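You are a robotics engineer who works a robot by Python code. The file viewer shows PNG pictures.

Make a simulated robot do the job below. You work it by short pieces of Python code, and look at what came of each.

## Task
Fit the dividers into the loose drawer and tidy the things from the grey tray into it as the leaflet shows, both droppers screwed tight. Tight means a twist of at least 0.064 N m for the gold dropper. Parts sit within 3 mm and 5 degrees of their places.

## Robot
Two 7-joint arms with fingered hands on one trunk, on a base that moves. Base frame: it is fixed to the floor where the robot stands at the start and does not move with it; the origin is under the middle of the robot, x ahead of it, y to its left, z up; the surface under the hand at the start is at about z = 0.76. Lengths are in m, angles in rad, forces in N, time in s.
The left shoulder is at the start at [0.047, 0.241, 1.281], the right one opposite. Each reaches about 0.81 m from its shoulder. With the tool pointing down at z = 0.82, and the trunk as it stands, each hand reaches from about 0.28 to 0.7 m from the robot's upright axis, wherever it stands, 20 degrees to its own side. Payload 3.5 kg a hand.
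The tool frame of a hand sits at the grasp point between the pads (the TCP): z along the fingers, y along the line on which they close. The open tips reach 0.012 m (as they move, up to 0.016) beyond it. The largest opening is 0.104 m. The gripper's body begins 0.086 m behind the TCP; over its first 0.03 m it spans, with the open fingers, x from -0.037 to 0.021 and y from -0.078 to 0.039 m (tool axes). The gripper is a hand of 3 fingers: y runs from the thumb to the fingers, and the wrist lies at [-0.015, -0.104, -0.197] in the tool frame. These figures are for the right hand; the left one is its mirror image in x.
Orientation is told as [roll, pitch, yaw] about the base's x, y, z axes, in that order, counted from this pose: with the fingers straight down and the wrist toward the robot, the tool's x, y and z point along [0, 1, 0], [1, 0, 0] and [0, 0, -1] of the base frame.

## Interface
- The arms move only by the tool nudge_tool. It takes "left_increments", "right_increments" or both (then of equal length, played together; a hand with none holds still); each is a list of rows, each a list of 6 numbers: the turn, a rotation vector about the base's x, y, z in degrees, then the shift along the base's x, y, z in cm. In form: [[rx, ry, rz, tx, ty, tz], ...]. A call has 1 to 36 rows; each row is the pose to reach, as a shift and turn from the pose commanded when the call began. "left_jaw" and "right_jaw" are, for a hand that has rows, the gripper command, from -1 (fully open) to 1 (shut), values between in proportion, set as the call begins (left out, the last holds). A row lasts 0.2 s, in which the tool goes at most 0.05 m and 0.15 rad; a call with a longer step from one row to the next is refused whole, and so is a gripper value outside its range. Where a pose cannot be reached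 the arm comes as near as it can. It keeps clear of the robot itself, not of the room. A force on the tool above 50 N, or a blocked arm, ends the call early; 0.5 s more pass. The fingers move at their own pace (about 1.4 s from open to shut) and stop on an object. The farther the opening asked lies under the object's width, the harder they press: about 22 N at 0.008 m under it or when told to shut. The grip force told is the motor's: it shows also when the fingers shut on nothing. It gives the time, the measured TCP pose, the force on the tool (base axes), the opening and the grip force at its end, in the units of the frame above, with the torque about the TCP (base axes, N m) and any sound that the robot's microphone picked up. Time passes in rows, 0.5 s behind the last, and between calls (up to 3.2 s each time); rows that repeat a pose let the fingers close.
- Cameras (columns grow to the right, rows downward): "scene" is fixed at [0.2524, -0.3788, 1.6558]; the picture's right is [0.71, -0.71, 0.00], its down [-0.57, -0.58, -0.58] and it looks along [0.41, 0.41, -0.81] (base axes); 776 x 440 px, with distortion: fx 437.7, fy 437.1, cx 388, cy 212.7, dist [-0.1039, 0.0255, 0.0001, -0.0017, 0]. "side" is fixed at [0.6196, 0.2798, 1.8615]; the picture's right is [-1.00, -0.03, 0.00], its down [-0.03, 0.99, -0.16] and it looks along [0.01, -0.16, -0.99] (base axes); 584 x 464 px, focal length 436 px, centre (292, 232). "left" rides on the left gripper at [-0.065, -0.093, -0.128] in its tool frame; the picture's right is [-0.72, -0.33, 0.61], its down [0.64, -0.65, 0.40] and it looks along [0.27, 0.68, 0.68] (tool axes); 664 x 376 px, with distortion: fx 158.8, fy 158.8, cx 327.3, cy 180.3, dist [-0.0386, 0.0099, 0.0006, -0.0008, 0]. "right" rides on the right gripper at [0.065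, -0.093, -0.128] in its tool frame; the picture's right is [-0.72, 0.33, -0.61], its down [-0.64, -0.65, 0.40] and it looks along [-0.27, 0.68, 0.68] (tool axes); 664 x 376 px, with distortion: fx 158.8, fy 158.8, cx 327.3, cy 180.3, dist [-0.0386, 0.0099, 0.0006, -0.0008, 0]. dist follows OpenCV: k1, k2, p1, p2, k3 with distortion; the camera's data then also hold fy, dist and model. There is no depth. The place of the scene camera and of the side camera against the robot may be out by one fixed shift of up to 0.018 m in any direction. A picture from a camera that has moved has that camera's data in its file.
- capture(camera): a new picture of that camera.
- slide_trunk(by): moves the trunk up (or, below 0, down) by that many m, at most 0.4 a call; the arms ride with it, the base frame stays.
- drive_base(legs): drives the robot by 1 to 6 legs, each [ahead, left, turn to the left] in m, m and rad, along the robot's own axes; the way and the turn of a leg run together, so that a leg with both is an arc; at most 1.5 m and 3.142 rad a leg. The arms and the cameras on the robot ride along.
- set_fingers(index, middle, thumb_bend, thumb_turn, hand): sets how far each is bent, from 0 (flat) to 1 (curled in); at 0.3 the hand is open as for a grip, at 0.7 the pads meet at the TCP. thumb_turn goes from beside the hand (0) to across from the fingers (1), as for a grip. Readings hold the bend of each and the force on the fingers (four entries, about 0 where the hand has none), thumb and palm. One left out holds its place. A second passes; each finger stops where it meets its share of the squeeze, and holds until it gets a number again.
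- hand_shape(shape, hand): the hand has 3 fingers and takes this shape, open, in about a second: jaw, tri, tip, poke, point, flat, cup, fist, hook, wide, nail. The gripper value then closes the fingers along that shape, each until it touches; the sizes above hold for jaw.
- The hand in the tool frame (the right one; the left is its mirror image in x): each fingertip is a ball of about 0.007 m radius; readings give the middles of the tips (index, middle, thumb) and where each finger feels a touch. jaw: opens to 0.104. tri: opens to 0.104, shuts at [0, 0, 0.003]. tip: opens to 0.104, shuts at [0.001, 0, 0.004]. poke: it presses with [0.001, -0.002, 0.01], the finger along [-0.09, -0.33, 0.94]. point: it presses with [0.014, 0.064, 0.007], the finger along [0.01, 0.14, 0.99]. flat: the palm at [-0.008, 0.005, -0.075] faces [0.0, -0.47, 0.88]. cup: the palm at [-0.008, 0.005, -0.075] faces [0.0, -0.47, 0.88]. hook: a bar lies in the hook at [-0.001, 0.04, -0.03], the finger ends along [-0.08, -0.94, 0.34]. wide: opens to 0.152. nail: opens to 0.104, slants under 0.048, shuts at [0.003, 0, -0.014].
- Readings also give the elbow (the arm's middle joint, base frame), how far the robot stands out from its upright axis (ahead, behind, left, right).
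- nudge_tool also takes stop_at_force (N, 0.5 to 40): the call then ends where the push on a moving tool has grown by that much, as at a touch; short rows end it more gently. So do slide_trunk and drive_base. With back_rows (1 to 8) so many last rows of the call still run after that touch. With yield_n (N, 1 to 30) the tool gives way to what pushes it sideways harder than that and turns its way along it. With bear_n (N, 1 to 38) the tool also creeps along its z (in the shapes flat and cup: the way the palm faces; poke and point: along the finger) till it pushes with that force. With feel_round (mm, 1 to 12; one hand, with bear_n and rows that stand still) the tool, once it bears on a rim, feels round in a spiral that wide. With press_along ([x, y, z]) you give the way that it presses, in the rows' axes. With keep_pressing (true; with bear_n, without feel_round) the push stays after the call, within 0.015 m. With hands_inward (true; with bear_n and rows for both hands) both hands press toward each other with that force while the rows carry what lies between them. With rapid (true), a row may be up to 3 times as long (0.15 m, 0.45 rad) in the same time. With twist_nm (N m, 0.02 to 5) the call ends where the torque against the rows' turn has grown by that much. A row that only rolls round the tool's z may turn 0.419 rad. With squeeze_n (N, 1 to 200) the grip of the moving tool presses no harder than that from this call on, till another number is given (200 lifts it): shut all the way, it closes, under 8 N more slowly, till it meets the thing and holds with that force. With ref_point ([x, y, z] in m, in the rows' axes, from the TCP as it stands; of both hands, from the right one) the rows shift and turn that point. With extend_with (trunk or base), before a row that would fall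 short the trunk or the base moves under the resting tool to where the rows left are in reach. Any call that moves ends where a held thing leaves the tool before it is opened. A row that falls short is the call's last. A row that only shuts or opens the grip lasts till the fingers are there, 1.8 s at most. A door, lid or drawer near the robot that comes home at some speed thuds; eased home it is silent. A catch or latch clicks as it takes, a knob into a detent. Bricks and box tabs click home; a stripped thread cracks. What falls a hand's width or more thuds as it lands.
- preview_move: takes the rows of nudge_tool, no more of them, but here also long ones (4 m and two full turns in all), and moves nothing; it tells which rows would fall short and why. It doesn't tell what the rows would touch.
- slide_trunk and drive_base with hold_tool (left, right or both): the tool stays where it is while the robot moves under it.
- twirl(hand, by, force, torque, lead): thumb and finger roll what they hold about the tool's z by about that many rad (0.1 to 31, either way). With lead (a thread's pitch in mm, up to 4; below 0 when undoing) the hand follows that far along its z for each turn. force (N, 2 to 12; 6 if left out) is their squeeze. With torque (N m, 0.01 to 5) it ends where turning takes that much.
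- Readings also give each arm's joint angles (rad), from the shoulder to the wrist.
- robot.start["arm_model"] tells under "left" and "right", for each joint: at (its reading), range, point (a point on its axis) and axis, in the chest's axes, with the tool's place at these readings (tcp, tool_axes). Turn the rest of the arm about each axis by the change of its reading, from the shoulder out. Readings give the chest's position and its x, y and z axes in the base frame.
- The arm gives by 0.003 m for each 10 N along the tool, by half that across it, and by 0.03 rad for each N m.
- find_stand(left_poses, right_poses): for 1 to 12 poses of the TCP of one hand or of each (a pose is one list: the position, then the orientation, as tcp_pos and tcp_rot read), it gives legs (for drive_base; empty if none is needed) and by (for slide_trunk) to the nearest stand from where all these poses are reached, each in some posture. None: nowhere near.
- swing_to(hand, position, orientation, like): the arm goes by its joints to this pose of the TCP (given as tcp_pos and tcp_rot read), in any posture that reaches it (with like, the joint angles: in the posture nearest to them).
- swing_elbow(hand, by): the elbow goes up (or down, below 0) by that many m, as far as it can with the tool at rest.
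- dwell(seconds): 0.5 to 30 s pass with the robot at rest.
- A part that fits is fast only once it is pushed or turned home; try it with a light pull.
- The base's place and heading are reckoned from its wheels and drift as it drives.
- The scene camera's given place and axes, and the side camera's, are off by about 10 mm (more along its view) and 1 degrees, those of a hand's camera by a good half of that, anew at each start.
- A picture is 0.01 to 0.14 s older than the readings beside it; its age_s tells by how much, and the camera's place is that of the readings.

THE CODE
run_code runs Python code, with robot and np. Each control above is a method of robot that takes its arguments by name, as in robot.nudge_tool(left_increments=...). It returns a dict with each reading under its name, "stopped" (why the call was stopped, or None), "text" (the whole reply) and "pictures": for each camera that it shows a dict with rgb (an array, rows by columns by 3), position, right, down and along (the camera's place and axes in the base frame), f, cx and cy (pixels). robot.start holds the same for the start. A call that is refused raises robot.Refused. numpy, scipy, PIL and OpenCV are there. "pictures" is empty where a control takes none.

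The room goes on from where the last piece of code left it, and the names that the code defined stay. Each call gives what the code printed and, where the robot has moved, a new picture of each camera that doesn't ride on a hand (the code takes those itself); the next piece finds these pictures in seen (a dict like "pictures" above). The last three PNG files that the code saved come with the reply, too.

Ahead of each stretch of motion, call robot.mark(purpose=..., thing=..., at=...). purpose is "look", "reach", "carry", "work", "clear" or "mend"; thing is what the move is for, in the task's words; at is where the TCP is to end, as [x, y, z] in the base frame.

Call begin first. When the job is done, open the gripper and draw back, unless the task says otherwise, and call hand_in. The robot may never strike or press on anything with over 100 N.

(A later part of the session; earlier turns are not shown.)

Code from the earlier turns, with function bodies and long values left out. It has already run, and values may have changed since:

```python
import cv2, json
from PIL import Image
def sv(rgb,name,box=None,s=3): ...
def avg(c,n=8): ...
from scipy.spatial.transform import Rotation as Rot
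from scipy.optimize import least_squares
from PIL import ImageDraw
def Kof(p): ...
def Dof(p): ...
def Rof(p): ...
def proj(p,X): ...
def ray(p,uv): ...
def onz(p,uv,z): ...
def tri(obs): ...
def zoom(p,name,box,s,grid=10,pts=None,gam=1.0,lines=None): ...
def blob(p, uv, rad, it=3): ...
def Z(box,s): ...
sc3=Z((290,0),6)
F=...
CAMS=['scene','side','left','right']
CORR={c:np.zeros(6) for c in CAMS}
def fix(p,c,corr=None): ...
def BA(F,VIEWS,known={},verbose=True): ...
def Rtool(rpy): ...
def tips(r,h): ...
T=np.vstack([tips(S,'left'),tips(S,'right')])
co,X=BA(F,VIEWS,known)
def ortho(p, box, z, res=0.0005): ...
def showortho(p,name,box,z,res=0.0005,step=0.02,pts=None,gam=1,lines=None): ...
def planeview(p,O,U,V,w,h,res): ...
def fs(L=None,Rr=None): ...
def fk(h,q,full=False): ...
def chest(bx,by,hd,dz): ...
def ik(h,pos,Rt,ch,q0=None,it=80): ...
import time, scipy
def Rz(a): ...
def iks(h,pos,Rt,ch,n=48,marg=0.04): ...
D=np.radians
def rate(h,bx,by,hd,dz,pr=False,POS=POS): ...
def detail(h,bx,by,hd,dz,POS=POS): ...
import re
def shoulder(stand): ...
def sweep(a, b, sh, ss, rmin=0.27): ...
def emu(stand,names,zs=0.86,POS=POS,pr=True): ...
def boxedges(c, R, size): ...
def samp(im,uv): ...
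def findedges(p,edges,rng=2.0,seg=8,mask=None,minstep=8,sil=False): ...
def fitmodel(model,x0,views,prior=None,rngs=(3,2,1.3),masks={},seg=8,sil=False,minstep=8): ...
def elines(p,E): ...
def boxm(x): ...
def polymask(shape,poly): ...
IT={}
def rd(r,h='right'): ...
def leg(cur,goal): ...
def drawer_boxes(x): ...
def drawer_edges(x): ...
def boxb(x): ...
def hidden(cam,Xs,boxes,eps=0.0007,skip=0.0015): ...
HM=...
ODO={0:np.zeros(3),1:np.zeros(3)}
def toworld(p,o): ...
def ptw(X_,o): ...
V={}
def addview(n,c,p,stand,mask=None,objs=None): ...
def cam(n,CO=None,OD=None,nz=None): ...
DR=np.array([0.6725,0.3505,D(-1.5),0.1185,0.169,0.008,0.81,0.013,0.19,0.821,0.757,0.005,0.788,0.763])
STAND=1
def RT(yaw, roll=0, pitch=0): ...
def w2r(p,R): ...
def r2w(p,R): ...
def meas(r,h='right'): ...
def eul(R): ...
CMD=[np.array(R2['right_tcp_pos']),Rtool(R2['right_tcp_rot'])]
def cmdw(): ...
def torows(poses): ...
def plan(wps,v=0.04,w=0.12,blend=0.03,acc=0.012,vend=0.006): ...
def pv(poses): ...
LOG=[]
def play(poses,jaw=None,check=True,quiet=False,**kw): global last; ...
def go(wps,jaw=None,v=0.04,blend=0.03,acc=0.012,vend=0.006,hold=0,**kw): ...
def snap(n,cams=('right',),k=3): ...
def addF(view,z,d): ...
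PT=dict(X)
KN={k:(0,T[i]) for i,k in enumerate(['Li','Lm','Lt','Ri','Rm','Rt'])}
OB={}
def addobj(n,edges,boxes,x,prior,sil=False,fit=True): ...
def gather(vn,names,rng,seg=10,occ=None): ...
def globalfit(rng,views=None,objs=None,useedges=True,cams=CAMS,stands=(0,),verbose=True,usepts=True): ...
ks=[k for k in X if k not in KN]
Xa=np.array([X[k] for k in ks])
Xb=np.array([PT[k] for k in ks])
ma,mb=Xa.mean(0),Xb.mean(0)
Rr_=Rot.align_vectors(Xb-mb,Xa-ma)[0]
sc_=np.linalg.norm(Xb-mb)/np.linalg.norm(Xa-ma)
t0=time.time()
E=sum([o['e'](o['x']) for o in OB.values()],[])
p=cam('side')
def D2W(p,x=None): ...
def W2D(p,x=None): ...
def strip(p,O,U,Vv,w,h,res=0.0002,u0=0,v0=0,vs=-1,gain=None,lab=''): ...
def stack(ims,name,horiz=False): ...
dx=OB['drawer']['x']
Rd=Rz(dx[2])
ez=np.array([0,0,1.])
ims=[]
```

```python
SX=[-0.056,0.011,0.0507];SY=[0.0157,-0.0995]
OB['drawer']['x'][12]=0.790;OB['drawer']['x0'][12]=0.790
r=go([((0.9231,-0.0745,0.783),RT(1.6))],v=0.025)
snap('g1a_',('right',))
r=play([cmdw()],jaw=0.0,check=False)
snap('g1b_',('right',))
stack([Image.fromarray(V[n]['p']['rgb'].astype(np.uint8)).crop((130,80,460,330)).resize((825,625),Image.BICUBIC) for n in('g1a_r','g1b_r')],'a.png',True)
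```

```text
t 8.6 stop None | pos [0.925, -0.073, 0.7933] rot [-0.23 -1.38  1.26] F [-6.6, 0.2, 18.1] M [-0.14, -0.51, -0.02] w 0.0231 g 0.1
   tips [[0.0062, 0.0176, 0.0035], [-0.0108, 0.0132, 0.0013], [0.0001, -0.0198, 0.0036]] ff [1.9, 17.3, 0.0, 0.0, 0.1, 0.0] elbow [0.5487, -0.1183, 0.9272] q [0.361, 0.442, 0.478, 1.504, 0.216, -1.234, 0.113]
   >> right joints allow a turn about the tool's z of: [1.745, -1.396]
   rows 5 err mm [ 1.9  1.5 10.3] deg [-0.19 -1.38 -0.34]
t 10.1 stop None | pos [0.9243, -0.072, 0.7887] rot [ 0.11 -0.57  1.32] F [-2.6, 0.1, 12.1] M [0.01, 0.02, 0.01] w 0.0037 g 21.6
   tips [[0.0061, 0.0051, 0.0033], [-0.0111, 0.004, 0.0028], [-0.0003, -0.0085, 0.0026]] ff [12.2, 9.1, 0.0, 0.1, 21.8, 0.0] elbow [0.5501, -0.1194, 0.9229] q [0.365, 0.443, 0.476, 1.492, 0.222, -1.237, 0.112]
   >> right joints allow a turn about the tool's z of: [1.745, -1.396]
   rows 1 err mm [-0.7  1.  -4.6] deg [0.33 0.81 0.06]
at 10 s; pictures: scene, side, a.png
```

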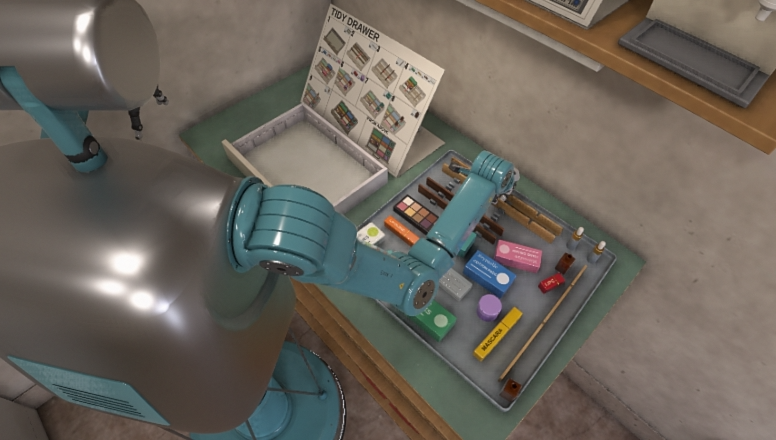

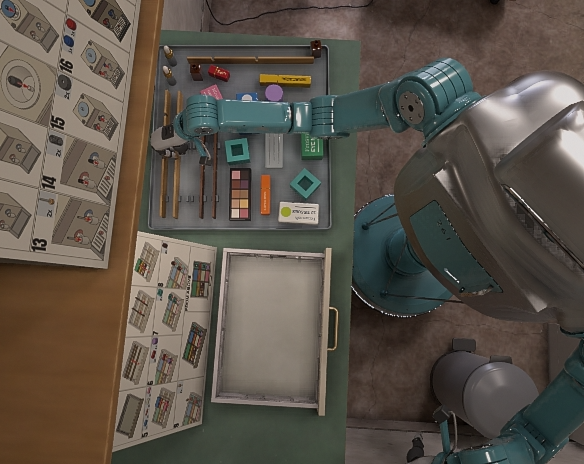

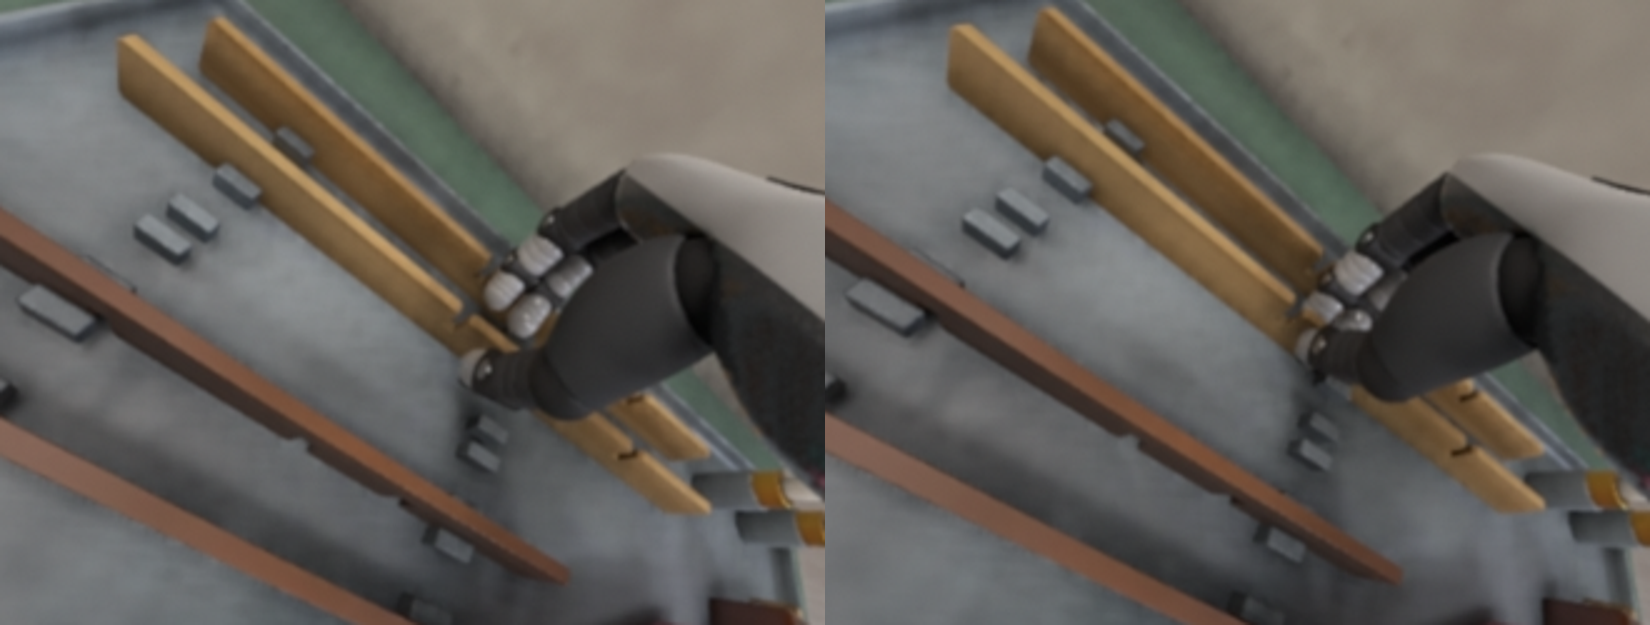

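```python
print(LOG[-2][2]['text']);print(LOG[-1][2]['text'])
CMD[:]=LOG[-2][0]
ims=[]
for n,r_ in(('h1_r',LOG[-3][2]),('g1a_r',LOG[-2][2]),('g1b_r',LOG[-1][2])):
    p=cam(n);E=boxm(np.array([0.9229,-0.0731,D(1.6),0.005,0.335,0.761,0.787]))+boxm(np.array([0.9559,-0.0722,D(1.6),0.005,0.335,0.761,0.787]))
    zoom(p,'t.png',(295,160,375,250),7,pts=proj(p,tips(r_,'right')),lines=elines(p,E),gam=0.8);ims.append(Image.open('t.png').copy())
stack(ims,'a.png',True)
```

```text
t: 8.6
left_tcp_pos: [0.4158, 0.5779, 0.9639]
left_tcp_rot: [-0.002, -0.003, 0.624]
left_wrist_force: [1.4, 0.0, -0.5]
left_moment: [0.0, -0.01, -0.04]
left_grip_width: 0.1036
left_grasp_force: 0.0
left_shape: jaw
left_bend: [0.3, 0.3, 0.3, 0.97]
left_finger forces: [0.1, 0.0, 0.0, 0.0, 0.0, 0.0]
left_fingertips: [[-0.0057, 0.0581, 0.0031], [0.0103, 0.0591, 0.004], [-0.0005, -0.0586, 0.0018]]
left_joint angles: [0.569, 0.52, -0.14, 2.334, 0.506, -1.957, 0.483]
left_elbow: [0.1426, 0.5351, 0.9517]
right_tcp_pos: [0.925, -0.073, 0.7933]
right_tcp_rot: [-0.004, -0.024, 0.022]
right_wrist_force: [-6.6, 0.2, 18.1]
right_moment: [-0.14, -0.51, -0.02]
right_grip_width: 0.0231
right_grasp_force: 0.1
right_shape: jaw
right_bend: [0.63, 0.67, 0.61, 1.0]
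right_finger forces: [1.9, 17.3, 0.0, 0.0, 0.1, 0.0]
right_fingertips: [[0.0062, 0.0176, 0.0035], [-0.0108, 0.0132, 0.0013], [0.0001, -0.0198, 0.0036]]
right_touch: [[0.0058, 0.0267, 0.0006], [-0.0106, 0.0263, 0.0], -]
right_joint angles: [0.361, 0.442, 0.478, 1.504, 0.216, -1.234, 0.113]
right_elbow: [0.5487, -0.1183, 0.9272]
right joints allow a turn about the tool's z of: [1.745, -1.396]
trunk travel left (down, up): [-0.276, 0.478]
robot x, y, heading: [0.2017, 0.0996, 0.626]
stands out: [0.534, 0.24, 0.458, 0.612]
chest position: [0.2393, 0.1313, 1.1825]
chest axes: [[0.8033, 0.5775, -0.1457], [-0.5839, 0.8118, -0.0016], [0.1173, 0.0864, 0.9893]]
t: 10.1
left_tcp_pos: [0.4177, 0.5774, 0.9645]
left_tcp_rot: [-0.002, -0.003, 0.624]
left_wrist_force: [0.1, -0.7, -0.6]
left_mean force: [0.08, -0.01, -0.11]
left_moment: [0.0, 0.01, 0.01]
left_grip_width: 0.1036
left_grasp_force: 0.2
left_shape: jaw
left_bend: [0.3, 0.3, 0.3, 0.97]
left_finger forces: [0.0, 0.0, 0.0, 0.0, 0.1, 0.1]
left_fingertips: [[-0.0057, 0.0581, 0.0031], [0.0103, 0.0591, 0.004], [-0.0005, -0.0586, 0.0018]]
left_joint angles: [0.571, 0.52, -0.14, 2.334, 0.506, -1.958, 0.483]
left_elbow: [0.1417, 0.5352, 0.9497]
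right_tcp_pos: [0.9243, -0.072, 0.7887]
right_tcp_rot: [0.002, -0.01, 0.023]
right_wrist_force: [-2.6, 0.1, 12.1]
right_mean force: [-1.9, 0.35, 16.22]
right_moment: [0.01, 0.02, 0.01]
right_grip_width: 0.0037
right_grasp_force: 21.6
right_shape: jaw
right_bend: [0.71, 0.71, 0.68, 1.0]
right_finger forces: [12.2, 9.1, 0.0, 0.1, 21.8, 0.0]
right_fingertips: [[0.0061, 0.0051, 0.0033], [-0.0111, 0.004, 0.0028], [-0.0003, -0.0085, 0.0026]]
right_touch: [[0.006, 0.0006, 0.0032], [-0.0109, 0.0004, 0.0021], [0.0002, -0.0053, 0.0028]]
right_joint angles: [0.365, 0.443, 0.476, 1.492, 0.222, -1.237, 0.112]
right_elbow: [0.5501, -0.1194, 0.9229]
right joints allow a turn about the tool's z of: [1.745, -1.396]
trunk travel left (down, up): [-0.276, 0.478]
robot x, y, heading: [0.2017, 0.0996, 0.626]
stands out: [0.531, 0.24, 0.457, 0.608]
chest position: [0.2401, 0.1316, 1.182]
chest axes: [[0.8032, 0.5775, -0.1465], [-0.5839, 0.8118, -0.001], [0.1183, 0.0864, 0.9892]]
at 10 s; pictures: t.png, a.png
```

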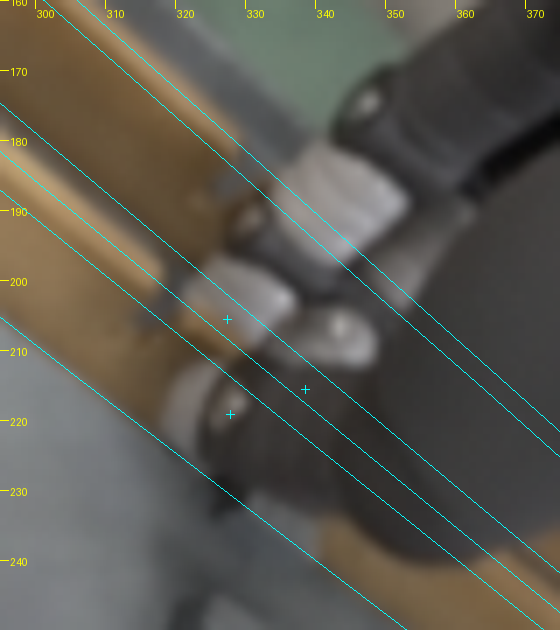

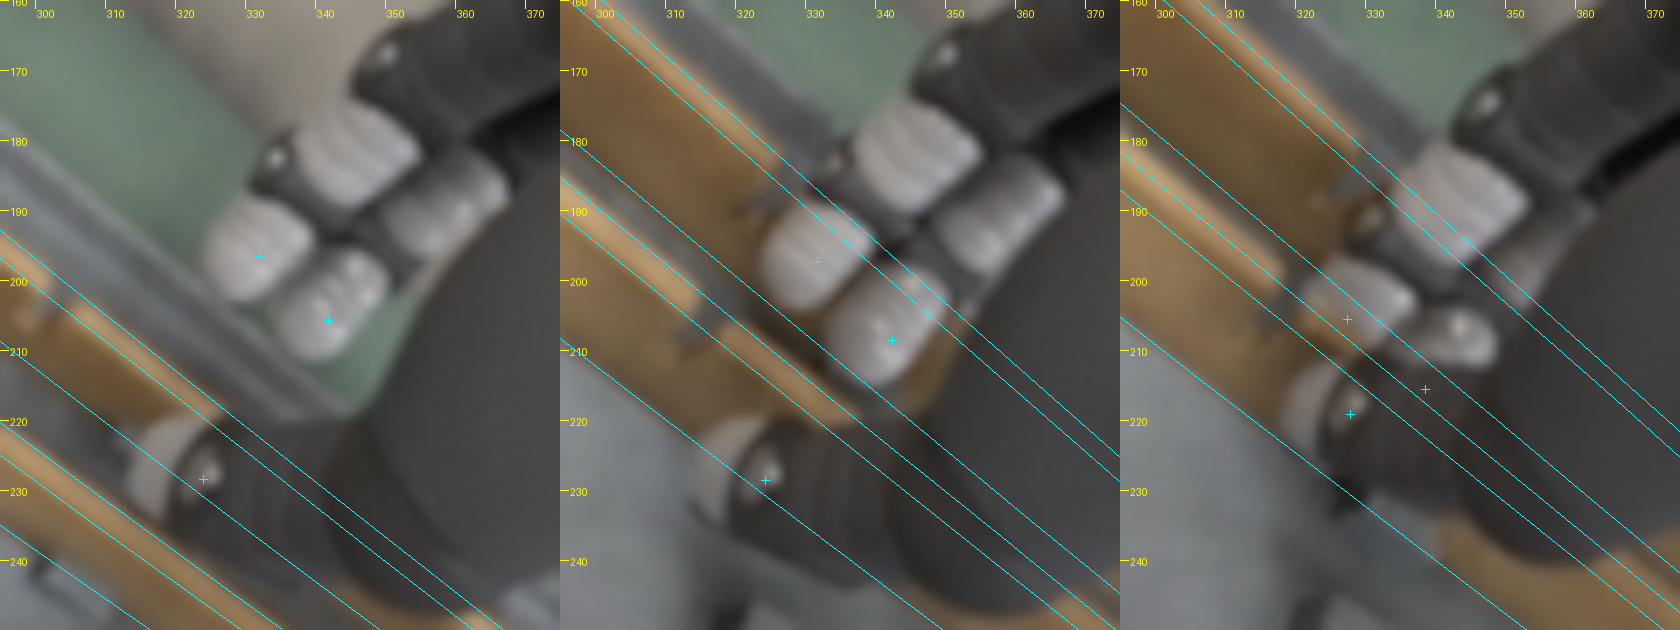

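```python
def touches(r,h='right'):
    m=re.search(h+r'_touch: (.*)',r['text'])
    if not m: return [None]*3
    return eval(m.group(1).replace(', -]',', None]').replace('[-,','[None,').replace(', -,',', None,'))
def rd(r,h='right'):
    p,R=meas(r,h)
    print('t',r['t'],'stop',r['stopped'],'| W',p.round(4),'rot',eul(R).round(2),'F',r[h+'_wrist_force'],r.get(h+'_mean force',''),'M',r[h+'_moment'],'w',r[h+'_grip_width'],'g',r[h+'_grasp_force'])
    print('   tips',r[h+'_fingertips'],'ff',r[h+'_finger forces'],'touch',touches(r,h))
    print('   elbow',r[h+'_elbow'],'q',r[h+'_joint angles'])
    for l in r['text'].split('\n'):
        if not re.match(r'(left_|right_|t:|trunk|robot x|stands|chest|at \d|right joints|left joints)',l): print('   >>',l)
def play(poses,jaw=None,check=True,quiet=False,**kw):
    global last
    rows=torows(poses)
    if check:
        t=pv(poses)
        if 'every row' not in t: raise RuntimeError(t)
    if jaw is not None: kw['right_jaw']=float(np.clip(1-jaw/0.052,-1,1))
    r=robot.nudge_tool(right_increments=rows,**kw);last=r
    goal=w2r(*poses[-1]);m=(np.array(r['right_tcp_pos']),Rtool(r['right_tcp_rot']))
    e=m[0]-goal[0];er=np.degrees(Rot.from_matrix(m[1]@goal[1].T).as_rotvec())
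    if r['stopped'] or 'bear_n' in kw or 'yield_n' in kw: CMD[:]=m
    else: CMD[:]=goal
    LOG.append((goal,m,r))
    if not quiet:
        rd(r);print('   rows',len(rows),'err mm',(e*1000).round(1),'deg',er.round(2))
    return r
robot.mark(purpose='carry',thing='long divider',at=[0.7175,0.348,0.79])
r=go([((0.9231,-0.0745,0.82),RT(1.6)),((0.90,-0.0745,0.865),RT(1.6))],v=0.025,acc=0.008,blend=0.015)
snap('c1_',('right','side','scene'))
sv(V['c1_r']['p']['rgb'],'a.png',s=2.2)
```

```text
t 11.8 stop None | W [ 0.8992 -0.0737  0.865 ] rot [ 0.23 -0.06  1.83] F [-0.2, 0.5, 0.0]  M [0.0, 0.01, -0.01] w 0.0024 g 22.2
   tips [[0.0075, 0.0051, 0.0031], [-0.01, 0.006, 0.0032], [0.0013, -0.0092, 0.0013]] ff [12.0, 7.1, 0.0, 0.0, 19.3, 0.0] touch [[0.0076, -0.0001, 0.0035], [-0.0098, 0.0009, 0.003], [0.0018, -0.0049, 0.0023]]
   elbow [0.5532, -0.1296, 0.9292] q [0.361, 0.487, 0.511, 1.749, 0.265, -1.52, 0.141]
   rows 6 err mm [-0.8  0.8 -0. ] deg [ 0.23 -0.05  0.23]
at 12 s; pictures: scene, side, a.png
```

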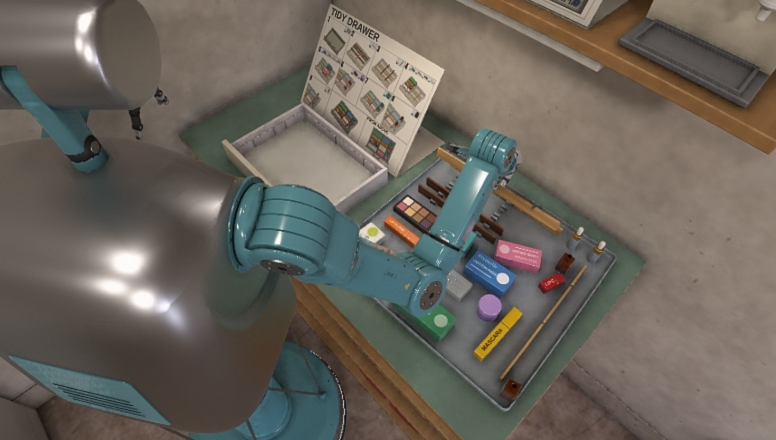

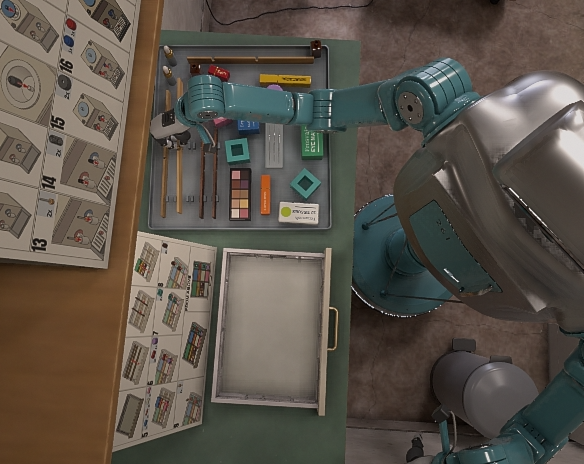

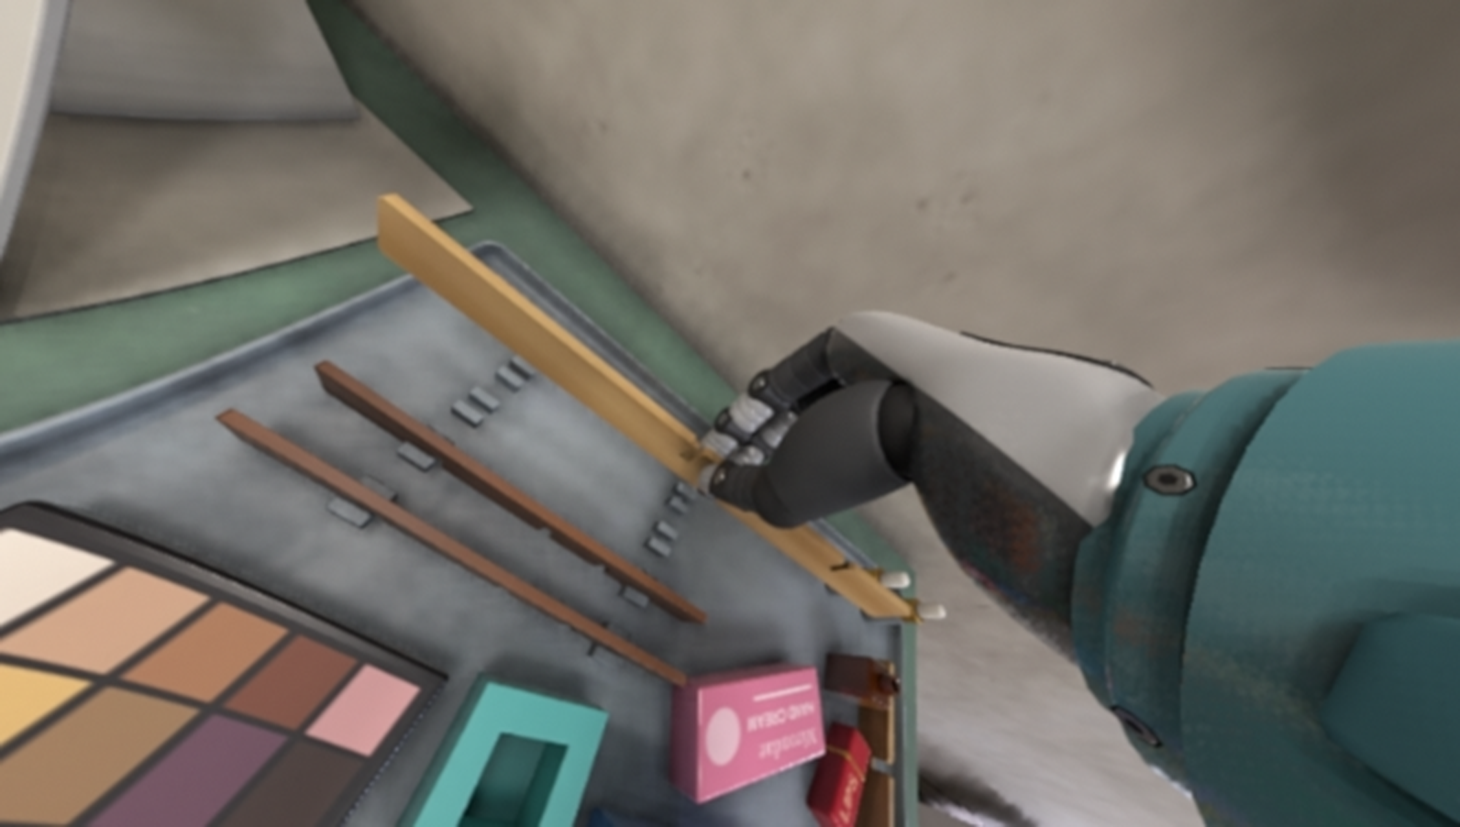

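```python
tg=D2W([SX[0+2],0,0.85]);print(tg)
r=go([((0.75,-0.01,0.875),RT(1.0)),(tg,RT(-1.6))],v=0.04,blend=0.07,acc=0.01)
snap('p1_',('right','side','left'))
sv(V['p1_r']['p']['rgb'],'a.png',s=2.2)
zoom(V['p1_side']['p'],'b.png',(200,235,360,425),6)
```

```text
[0.7175 0.348  0.85  ]
t 15.7 stop None | W [0.7187 0.3494 0.8494] rot [ 0.23  0.23 -1.66] F [-0.1, 0.2, -0.7]  M [-0.02, -0.01, -0.01] w 0.0027 g 22.1
   tips [[0.002, 0.0061, 0.0024], [-0.0102, 0.0039, 0.0021], [0.0022, -0.0089, 0.0024]] ff [15.1, 5.7, 0.0, 0.1, 18.7, 0.0] touch [[0.002, 0.003, 0.0026], [-0.0092, -0.0004, 0.0017], [0.0008, -0.0041, 0.0014]]
   elbow [0.5473, 0.0814, 0.9497] q [0.785, -0.023, -0.639, 1.496, -0.262, -1.806, 1.152]
   rows 17 err mm [ 1.2  1.4 -0.6] deg [ 0.24  0.22 -0.06]
at 16 s; pictures: scene, side, a.png, b.png
```

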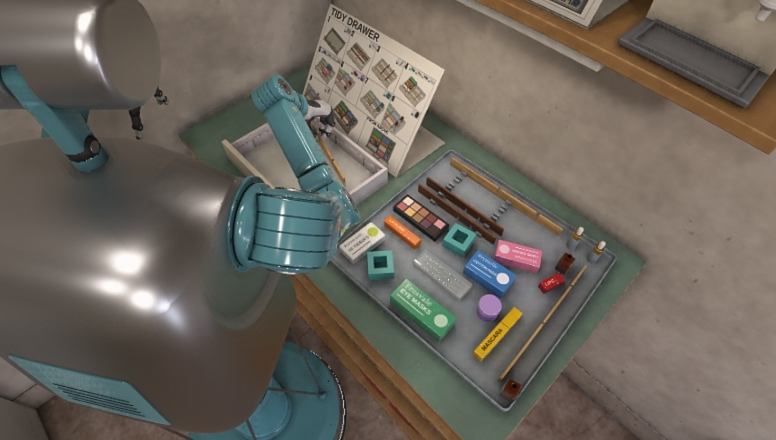

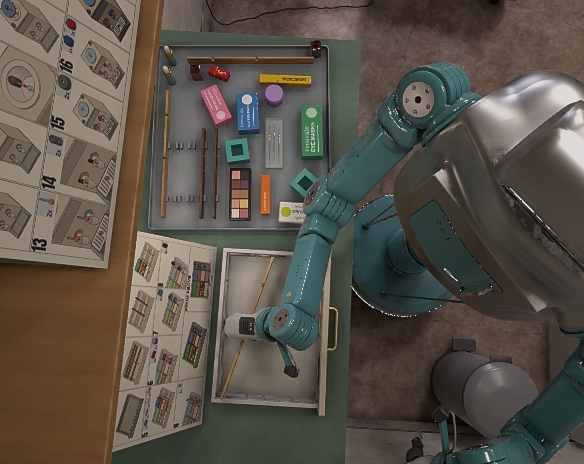

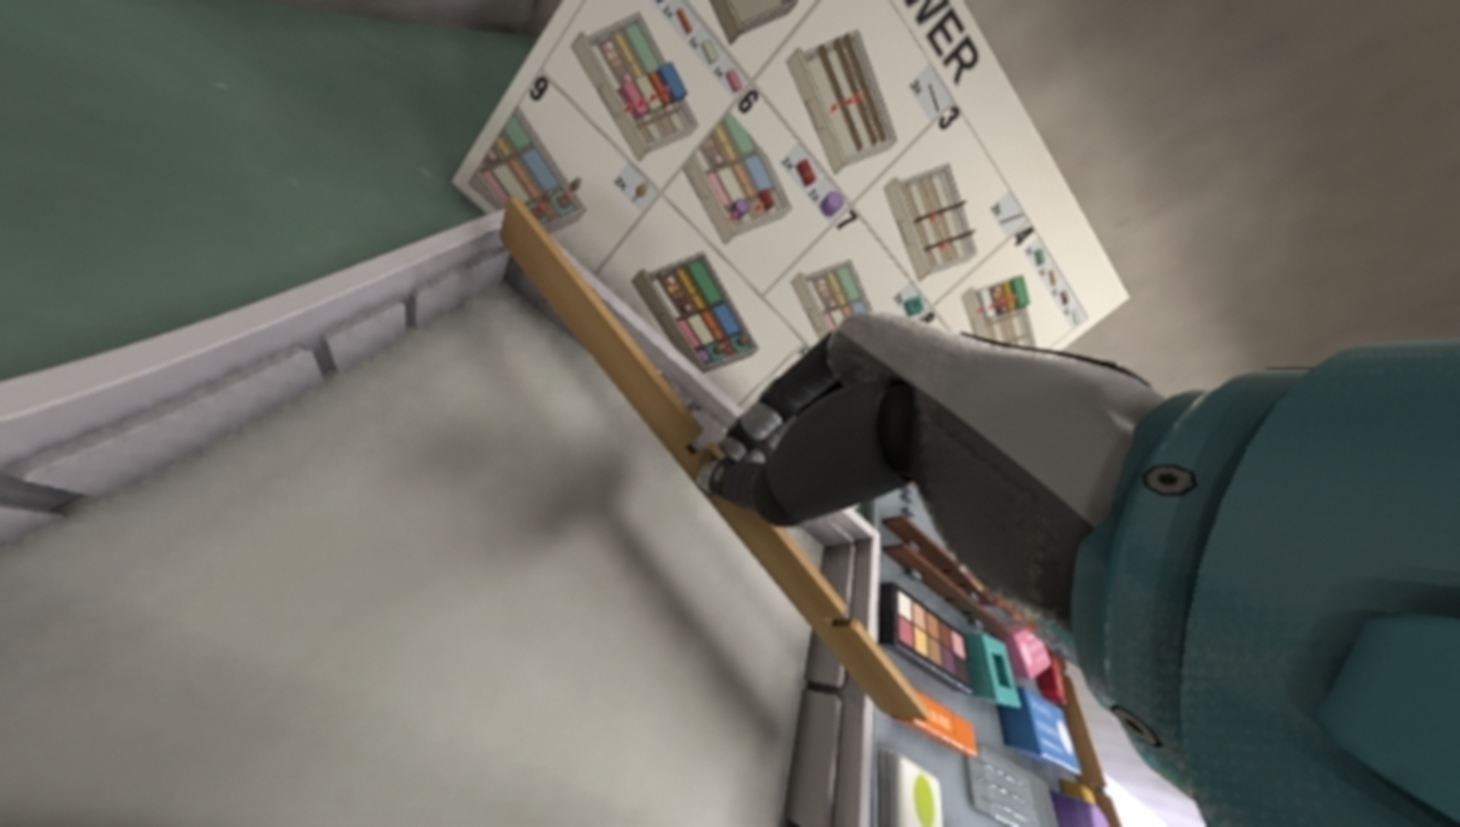

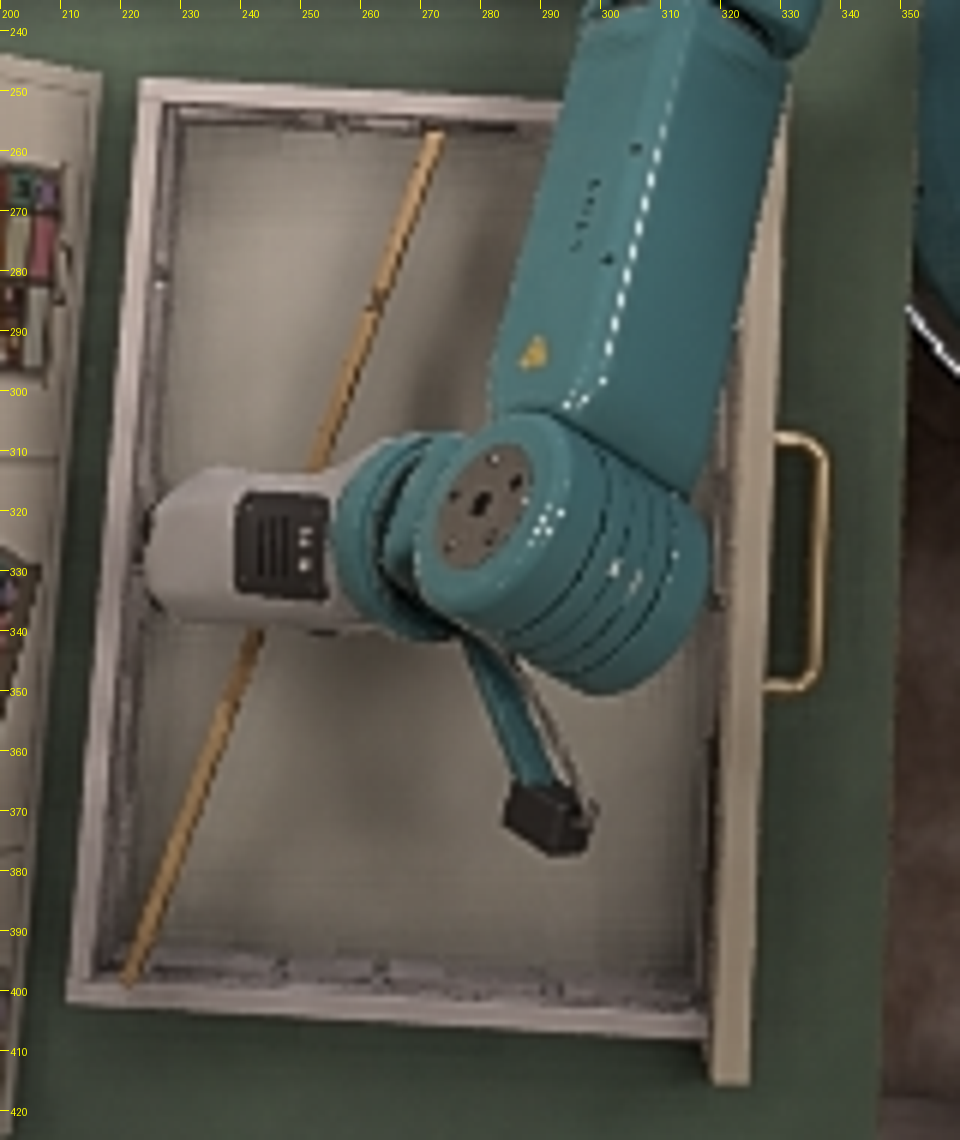

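```python
dzs=0.0065
for c,v in(('scene','scene'),('side','side'),('left','left'),('right','right')):
    CORR[c][3:]+=Rof(V[v]['p'])@np.array([0,0,dzs])
for k in PT: PT[k]=PT[k]+[0,0,dzs]
for k,o in OB.items():
    idx=[6,9,10,12,13] if k=='drawer' else [5,6]
    o['x'][idx]+=dzs;o['x0']=o['x'].copy()
    if k!='drawer':
        o['x0'][5]=0.767;o['pr'][5]=0.0008
        if k[0] in'LS':
            o['x'][[3,5,6]]=o['x0'][[3,5,6]]=[0.005,0.767,0.793];o['pr'][6]=0.0008
OB['L1']['x'][:2]=OB['L1']['x0'][:2]=[0.9557,-0.0722];OB['L1']['x'][4]=OB['L1']['x0'][4]=0.335
OB['pal']['x'][6]=OB['pal']['x0'][6]=0.781
for n in('c1_side','c1_scene','p1_side'): V[n]['objs']=[]
MSH=polymask((376,664),[(318,200),(345,162),(378,138),(440,147),(530,160),(600,150),(664,150),(664,376),(520,376),(470,300),(410,226),(360,245),(322,232),(314,218)])
V['g1a_r']['mask']=V['h1_r']['mask']|MSH;V['g1b_r']['mask']=MSH
V['c1_r']['mask']=MSH|polymask((376,664),[(168,90),(180,84),(420,272),(420,286),(395,284),(168,118)])
V['p1_r']['mask']=MSH|polymask((376,664),[(224,92),(237,86),(426,322),(424,332),(398,330),(224,116)])
for n in('g1a_r','g1b_r'): V[n]['objs']=['S1','S2','L2','h1','pink','pal']
V['c1_r']['objs']=['S1','S2','h1','pink','pal','lips','b1']
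V['p1_r']['objs']=['drawer','pal','orange','tis','h1','blue']
V['p1_l']['objs']=[]
addF('c1_r',Z((0,0),2.2),dict(pink=(722,736),ppink=(366,712)))
KNS=2.5
import inspect
src_=None
KN0=dict(KN)
for k in KN0: F.pop(k,None)
KN={}
t0=time.time()
globalfit(2.5,verbose=False);globalfit(1.5)
print(time.time()-t0)
E=sum([o['e'](o['x']) for o in OB.values()],[])
p=cam('p1_r');zoom(p,'a.png',(0,60,500,376),3,grid=20,lines=elines(p,E),pts=proj(p,tips(last,'right')))
p=cam('c1_r');zoom(p,'b.png',(0,60,500,376),3,grid=20,lines=elines(p,E))
```

```text
cost 894.0445907008016 4147
c scene [ -8.9  -4.6  -0.9 -11.  -11.2  38.1] sd [1.7 1.5 1.2 1.7 1.9 1.2]
c side [ 1.1 -1.3 -5.2 -1.6 11.1  5.4] sd [1.7 2.6 1.4 2.9 2.1 1.4]
c left [ 9.7  3.7 -6.5 -9.8 -4.2  2.9] sd [1.6 1.4 1.4 1.2 1.2 1.1]
c right [-4.   2.   4.7 -3.2 -1.1 -4.4] sd [1.  1.1 1.1 0.8 0.9 0.7]
o 0 [-3.76  0.9   0.11] sd [0.8 0.9 1.2]
n left [-0.3  0.4  0.4 -0.   0.1  0.1] sd 
n right [-0.1  0.1 -0.4 -0.  -0.1 -0. ] sd 
n l1 [ 0.4 -0.4 -0.7  0.3 -0.1  0.2] sd 
n r1 [ 0.8  0.8 -0.1  0.2  0.3 -0.2] sd 
n l2 [ 0.2  0.4  0.4 -0.2  0.1 -0.2] sd 
n r2 [-0.8 -0.5  0.3 -0.4 -0.3  0.6] sd 
n h1_r [ 0.4 -0.7  1.6  0.7 -0.2 -0.8] sd 
n g1a_r [-0.4 -0.4  0.1  0.2 -0.6  0.2] sd 
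n g1b_r [-0.3  0.2 -1.1 -0.5  0.   0.2] sd 
n c1_r [ 0.1  0.5  0.1 -0.4  0.8  0.1] sd 
n p1_r [ 0.   0.1 -0.5  0.1 -0.1  0. ] sd 
n p1_l [-0.  0.  0. -0.  0.  0.] sd 
b drawer [666.2 348.8  -1.5 117.7 167.2   9.6 814.8  13.4 189.3 825.3 763.5   4.1 796.5 768. ] sd [1.  1.  1.4 0.2 0.2 0.1 0.4 0.1 0.3 0.5 0.5 0.2 0.5 0.4]
b green [ 581.7 -138.4    3.    53.4  134.2  766.9  800.1] sd [0.8 0.8 4.3 0.4 0.6 0.6 0.6]
b masc [ 654.3 -283.5   89.2   22.7  134.   766.8  787.2] sd [0.9 0.8 4.5 0.3 0.8 0.5 0.4]
b pal [757.4  28.6   1.7  51.8 136.1 769.  777.6] sd [0.9 0.9 1.7 0.3 0.4 0.4 0.3]
b blue [ 747.6 -186.5    5.    53.7   99.8  766.3  798.4] sd [0.8 0.9 8.  0.4 0.6 0.5 0.4]
b orange [694.9  27.6   1.5  22.   99.  767.3 787. ] sd [0.8 0.9 4.9 0.3 0.5 0.5 0.5]
b tis [609.6  72.5  87.9  51.3  98.5 768.4 786.8] sd [0.8 0.9 4.1 0.2 0.3 0.5 0.4]
b pink [ 831.2 -205.4   27.1   45.3  100.4  766.   794.9] sd [0.8 0.9 2.6 0.2 0.4 0.4 0.3]
b lips [ 829.8 -299.2   71.2   21.8   52.9  766.8  788.3] sd [ 0.9  1.  15.   0.4  0.6  0.5  0.4]
b h1 [769.8 -82.9   9.8  56.3  56.2 766.9 797.2] sd [0.8 0.9 3.7 0.3 0.2 0.5 0.3]
b h2 [595.   -1.4  49.2  56.2  56.  766.9 797. ] sd [0.8 0.9 9.6 0.4 0.5 0.7 0.6]
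b L1 [954.8 -74.9   1.8   5.1 333.4 766.8 794. ] sd [1.  1.2 2.  0.3 1.3 0.5 0.5]
b L2 [922.4 -73.1   1.7   4.8 333.7 765.6 794.4] sd [0.9 1.  1.6 0.2 1.  0.4 0.4]
b L3 [ 747.6 -338.1   91.6    5.   335.   765.5  794.2] sd [1.  0.9 2.3 0.3 1.3 0.5 0.4]
b S1 [857.  -24.7   1.7   5.3 233.7 766.6 791.5] sd [0.9 0.9 1.5 0.1 0.7 0.4 0.4]
b S2 [824.7 -25.5   1.8   5.  231.4 766.6 793.7] sd [0.9 0.9 1.5 0.  0.7 0.4 0.4]
b b1 [ 886.6 -294.6    2.5   25.5   24.8  767.1  807.9] sd [ 0.9  1.  16.4  0.4  0.7  0.5  0.6]
b b2 [ 576.1 -371.3    7.3   24.9   27.3  766.9  805. ] sd [ 0.9  0.9 29.3  0.9  0.7  0.8  1.4]
cost 623.6991569006734 4150
91.5746054649353
at 16 s; pictures: a.png, b.png
```

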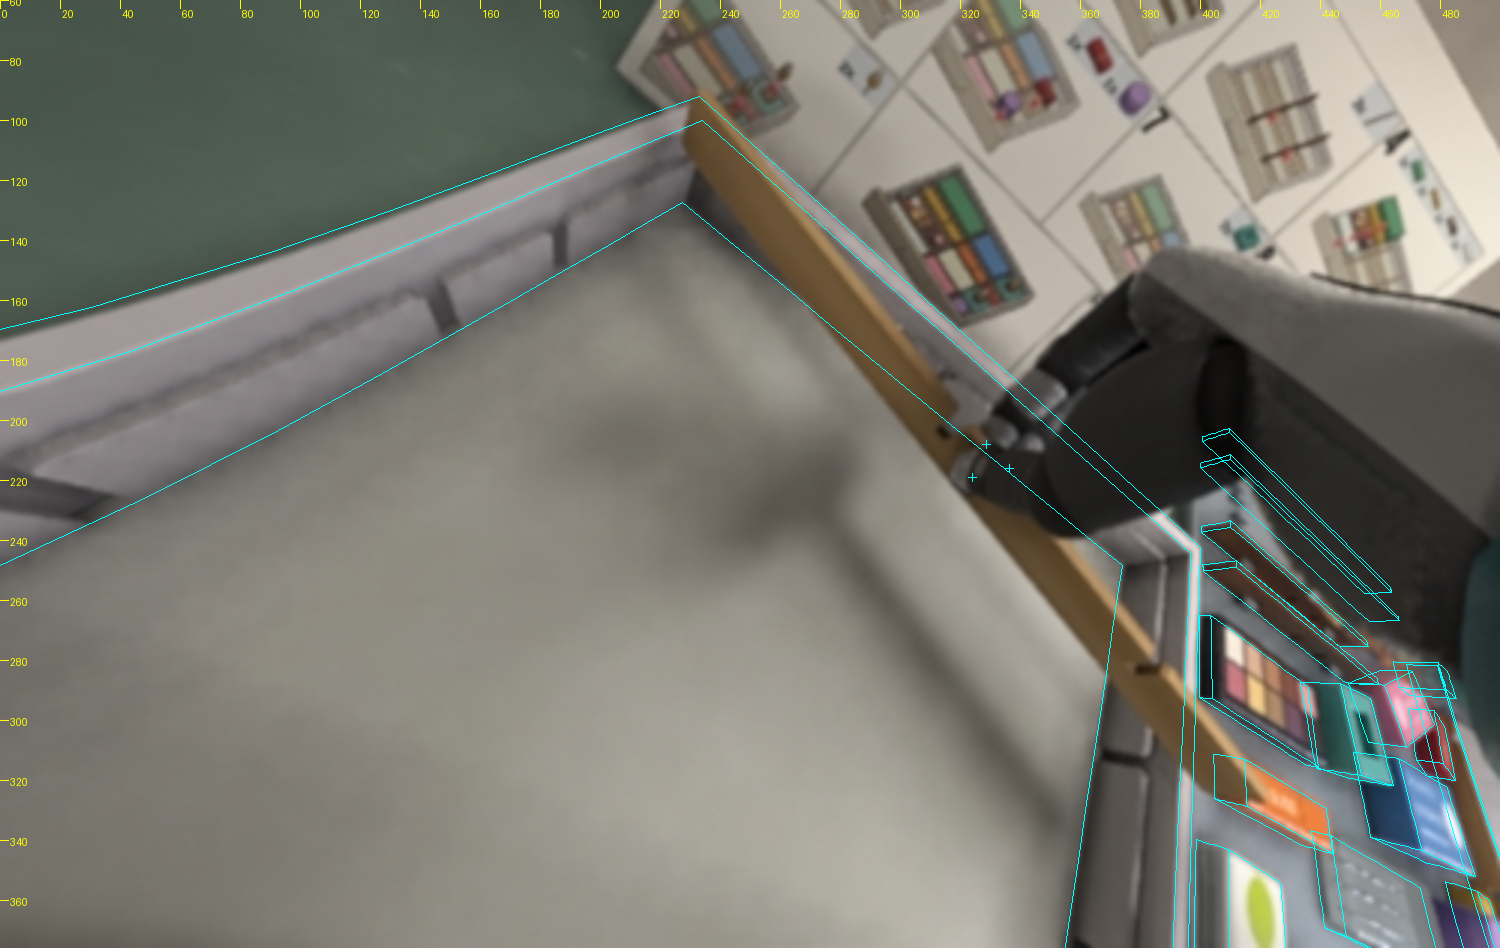

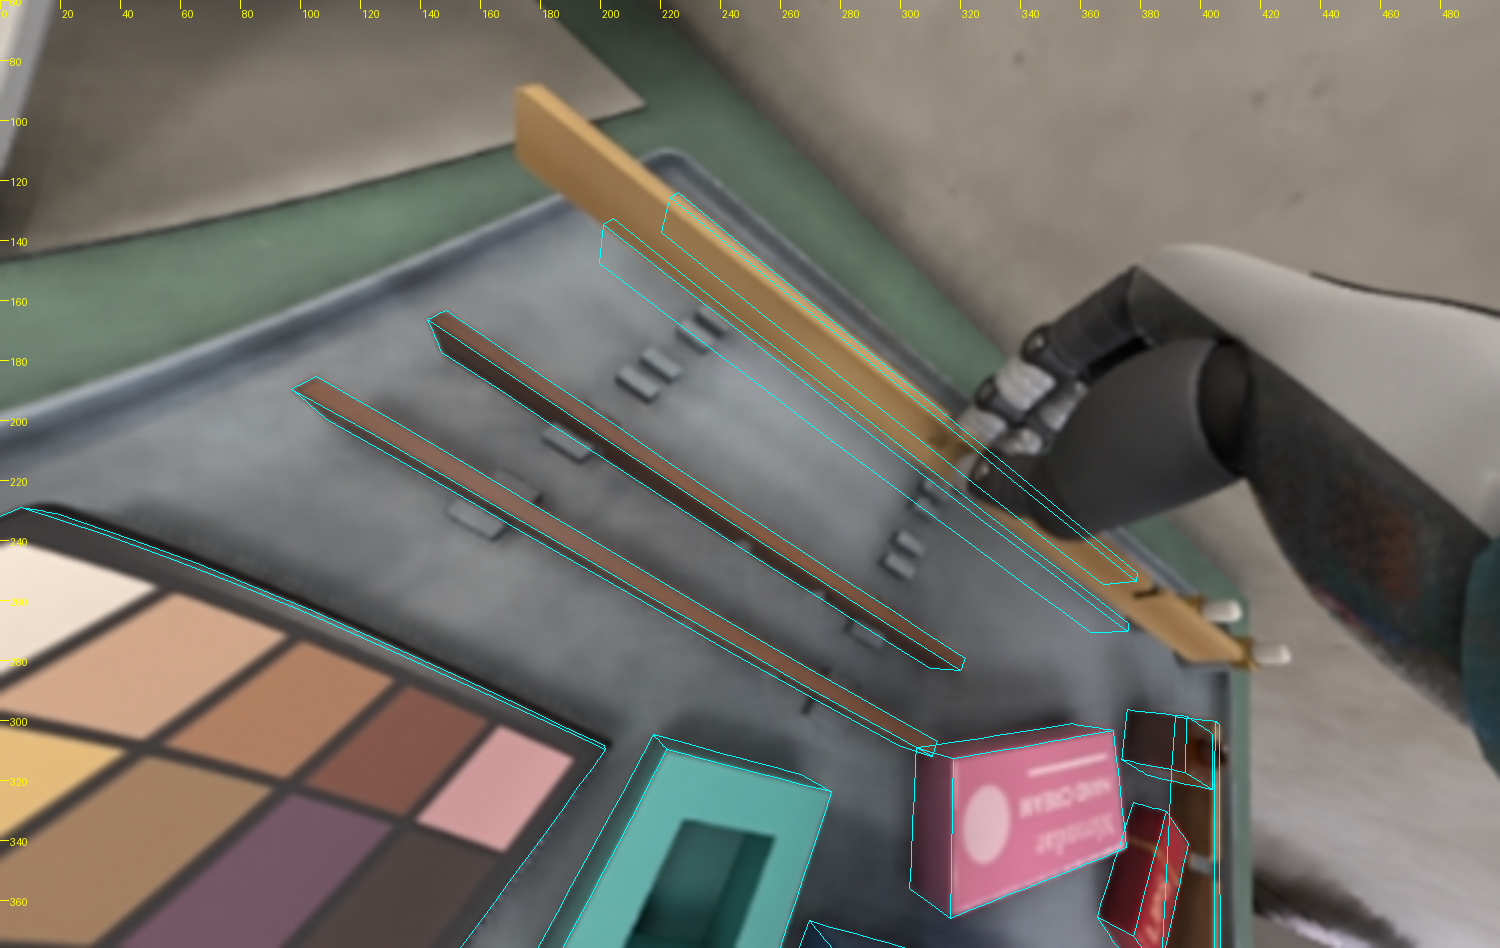

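```python
def armballs(r,h='right'):
    cp=np.array(r['chest position']);cR=np.array(r['chest axes']).T
    P_,R_,pts,axs=fk(h,r[h+'_joint angles'],True);pts=pts@cR.T+cp
    tp=np.array(r[h+'_tcp_pos']);tR=Rtool(r[h+'_tcp_rot']);sg=1 if h=='right' else -1
    Tt=lambda *p:tp+tR@(np.array(p)*[sg,1,1])
    tps=np.array(r[h+'_fingertips'])*[sg,1,1]
    caps=[(pts[1],pts[3],0.065),(pts[3],pts[5],0.056),(pts[5],Tt(-0.015,-0.05,-0.135),0.05),(Tt(-0.012,-0.05,-0.135),Tt(-0.003,0.03,-0.08),0.034),
          (Tt(-0.01,-0.06,-0.15),Tt(0.065,-0.093,-0.135),0.012),(Tt(0.065,-0.093,-0.135),Tt(0.066,-0.093,-0.135),0.024),(Tt(0,-0.035,-0.1),Tt(0,tps[2][1]*0.5-0.02,-0.05),0.02),(Tt(0,tps[2][1]*0.5-0.02,-0.05),Tt(*tps[2]),0.011)]
    for i in(0,1):
        kn=Tt(tps[i][0],max(0.045,0.038+0.45*tps[i][1]),-0.035)
        caps+=[(Tt(tps[i][0],0.035,-0.075),kn,0.012),(kn,Tt(*tps[i]),0.011)]
    out=[]
    for a,b,rr in caps:
        for t in np.linspace(0,1,max(2,int(np.linalg.norm(b-a)/rr*3))): out.append((ptw(a+t*(b-a),ODO[STAND]),rr))
    return out
def armmask(p,r,hands=('right',)):
    m=np.zeros(p['rgb'].shape[:2],np.uint8)
    for h in hands:
        for c,rr in armballs(r,h):
            d=(c-p['position'])@p['along']
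            if d<0.08: continue
            if np.linalg.norm(c-p['position'])/d>2.6: continue
            uv=proj(p,c)[0];cv2.circle(m,(int(uv[0]),int(uv[1])),int(p['f']*rr/d*np.linalg.norm(c-p['position'])/d)+1,1,-1)
    return m.astype(bool)
def fitpose(size,c0,Rb,views,masks,prior=(.006,.006,.004,.05,.05,.1),rngs=(4,2.5,1.5),sil=True,occ=[],sizeprior=None,verbose=True,seg=8,wts={}):
    x=np.zeros(9);size=np.array(size,float)
    pr=np.r_[prior,sizeprior if sizeprior is not None else [1e-6]*3]
    def pose(x): return c0+x[:3],Rot.from_rotvec(x[3:6]).as_matrix()@Rb,size+x[6:]
    for rng in rngs:
        E=boxedges(*pose(x));O={}
        for k,p in views.items():
            ob=findedges(p,E,rng if p['f']<300 else max(1.3,rng*0.6),seg,masks.get(k),sil=sil if not isinstance(sil,dict) else sil.get(k,True))
            if ob and occ:
                Xs=np.array([E[o[0]][0]+o[1]*(E[o[0]][1]-E[o[0]][0]) for o in ob]);hd=hidden(p['position'],Xs,occ);ob=[o for o,g in zip(ob,hd) if not g]
            if ob: O[k]=tuple(np.array([o[j] for o in ob]) for j in range(5))
        def res(x,parts=False):
            E=boxedges(*pose(x));Aa=np.array([e[0] for e in E]);Bb=np.array([e[1] for e in E]);r={}
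            for k,(i,t,uv,nr,w) in O.items(): r[k]=((proj(views[k],Aa[i]+t[:,None]*(Bb[i]-Aa[i]))-uv)*nr).sum(1)*w/0.4*wts.get(k,1)
            if parts: return r
            e=np.concatenate(list(r.values()));return np.r_[np.sign(e)*np.sqrt(np.log1p(e*e)),x/pr]
        s=least_squares(res,x,x_scale=np.minimum(pr,0.002));x=s.x
    sdv=np.sqrt(np.diag(np.linalg.inv(s.jac.T@s.jac)))
    if verbose: print('  fit',{k:(len(v),round(float(np.median(np.abs(v)))*0.4,2)) for k,v in res(x,True).items()},'sd mm',(sdv[:3]*1000).round(1),'deg',np.degrees(sdv[3:6]).round(2))
    return pose(x)
def indr(c,R,size=None):
    Rd=Rz(OB['drawer']['x'][2]);a=np.degrees(Rot.from_matrix(Rd.T@R).as_euler('xyz'))
    print('  in drawer: c mm',(W2D(c)*1000).round(1),'tilt x,y / yaw',a.round(2),'' if size is None else (size*1000).round(1))
def show(views,E,name='a.png',pad=25,pts=None,H=560,gam=0.85):
    ims=[]
    for k,p in views.items():
        L=elines(p,E)
        if not L: continue
        q=np.vstack(L);Hh,Ww=p['rgb'].shape[:2]
        b=(int(max(0,q[:,0].min()-pad)),int(max(0,q[:,1].min()-pad)),int(min(Ww,q[:,0].max()+pad)),int(min(Hh,q[:,1].max()+pad)))
        if b[2]-b[0]<10 or b[3]-b[1]<10: continue
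        s=min(H*1.6/(b[3]-b[1]),1700/len(views)*1.3/(b[2]-b[0]),12)
        zoom(p,'/tmp/t.png',b,s,grid=20,lines=L,gam=gam,pts=None if pts is None else proj(p,pts));ims.append(Image.open('/tmp/t.png').copy())
    stack(ims,name,True)
LONG=[0.005,0.334,0.026];SHORT=[0.005,0.233,0.026]
vs={k:cam('p1_'+k) for k in('r','side','l')}
ms={'r':MSH,'side':armmask(vs['side'],last),'l':HM['left']|armmask(vs['l'],last)}
e=onz(vs['side'],[(272.5,256.7),(221.3,399.3)],0.854);print(e)
yaw0=np.arctan2(-(e[1]-e[0])[0],(e[1]-e[0])[1]);print(np.degrees(yaw0))
c,R,sz=fitpose(LONG,np.r_[e.mean(0)[:2],0.841],Rz(yaw0),vs,ms,sizeprior=[1e-6,.002,1e-6],prior=(.004,.004,.004,.05,.1,.03));indr(c,R,sz)
show(vs,boxedges(c,R,sz))
```

```text
[[0.6682 0.1907 0.854 ]
 [0.769  0.5068 0.854 ]]
-17.686161063307228
  fit {'r': (61, 0.11), 'side': (22, 0.08), 'l': (150, 0.09)} sd mm [0.2 0.6 0.2] deg [0.18 0.41 0.1 ]
  in drawer: c mm [ 52.    1.6 839.6] tilt x,y / yaw [ -3.05   1.95 -16.87] [  5.  330.6  26. ]
at 16 s; pictures: t.png, a.png
```

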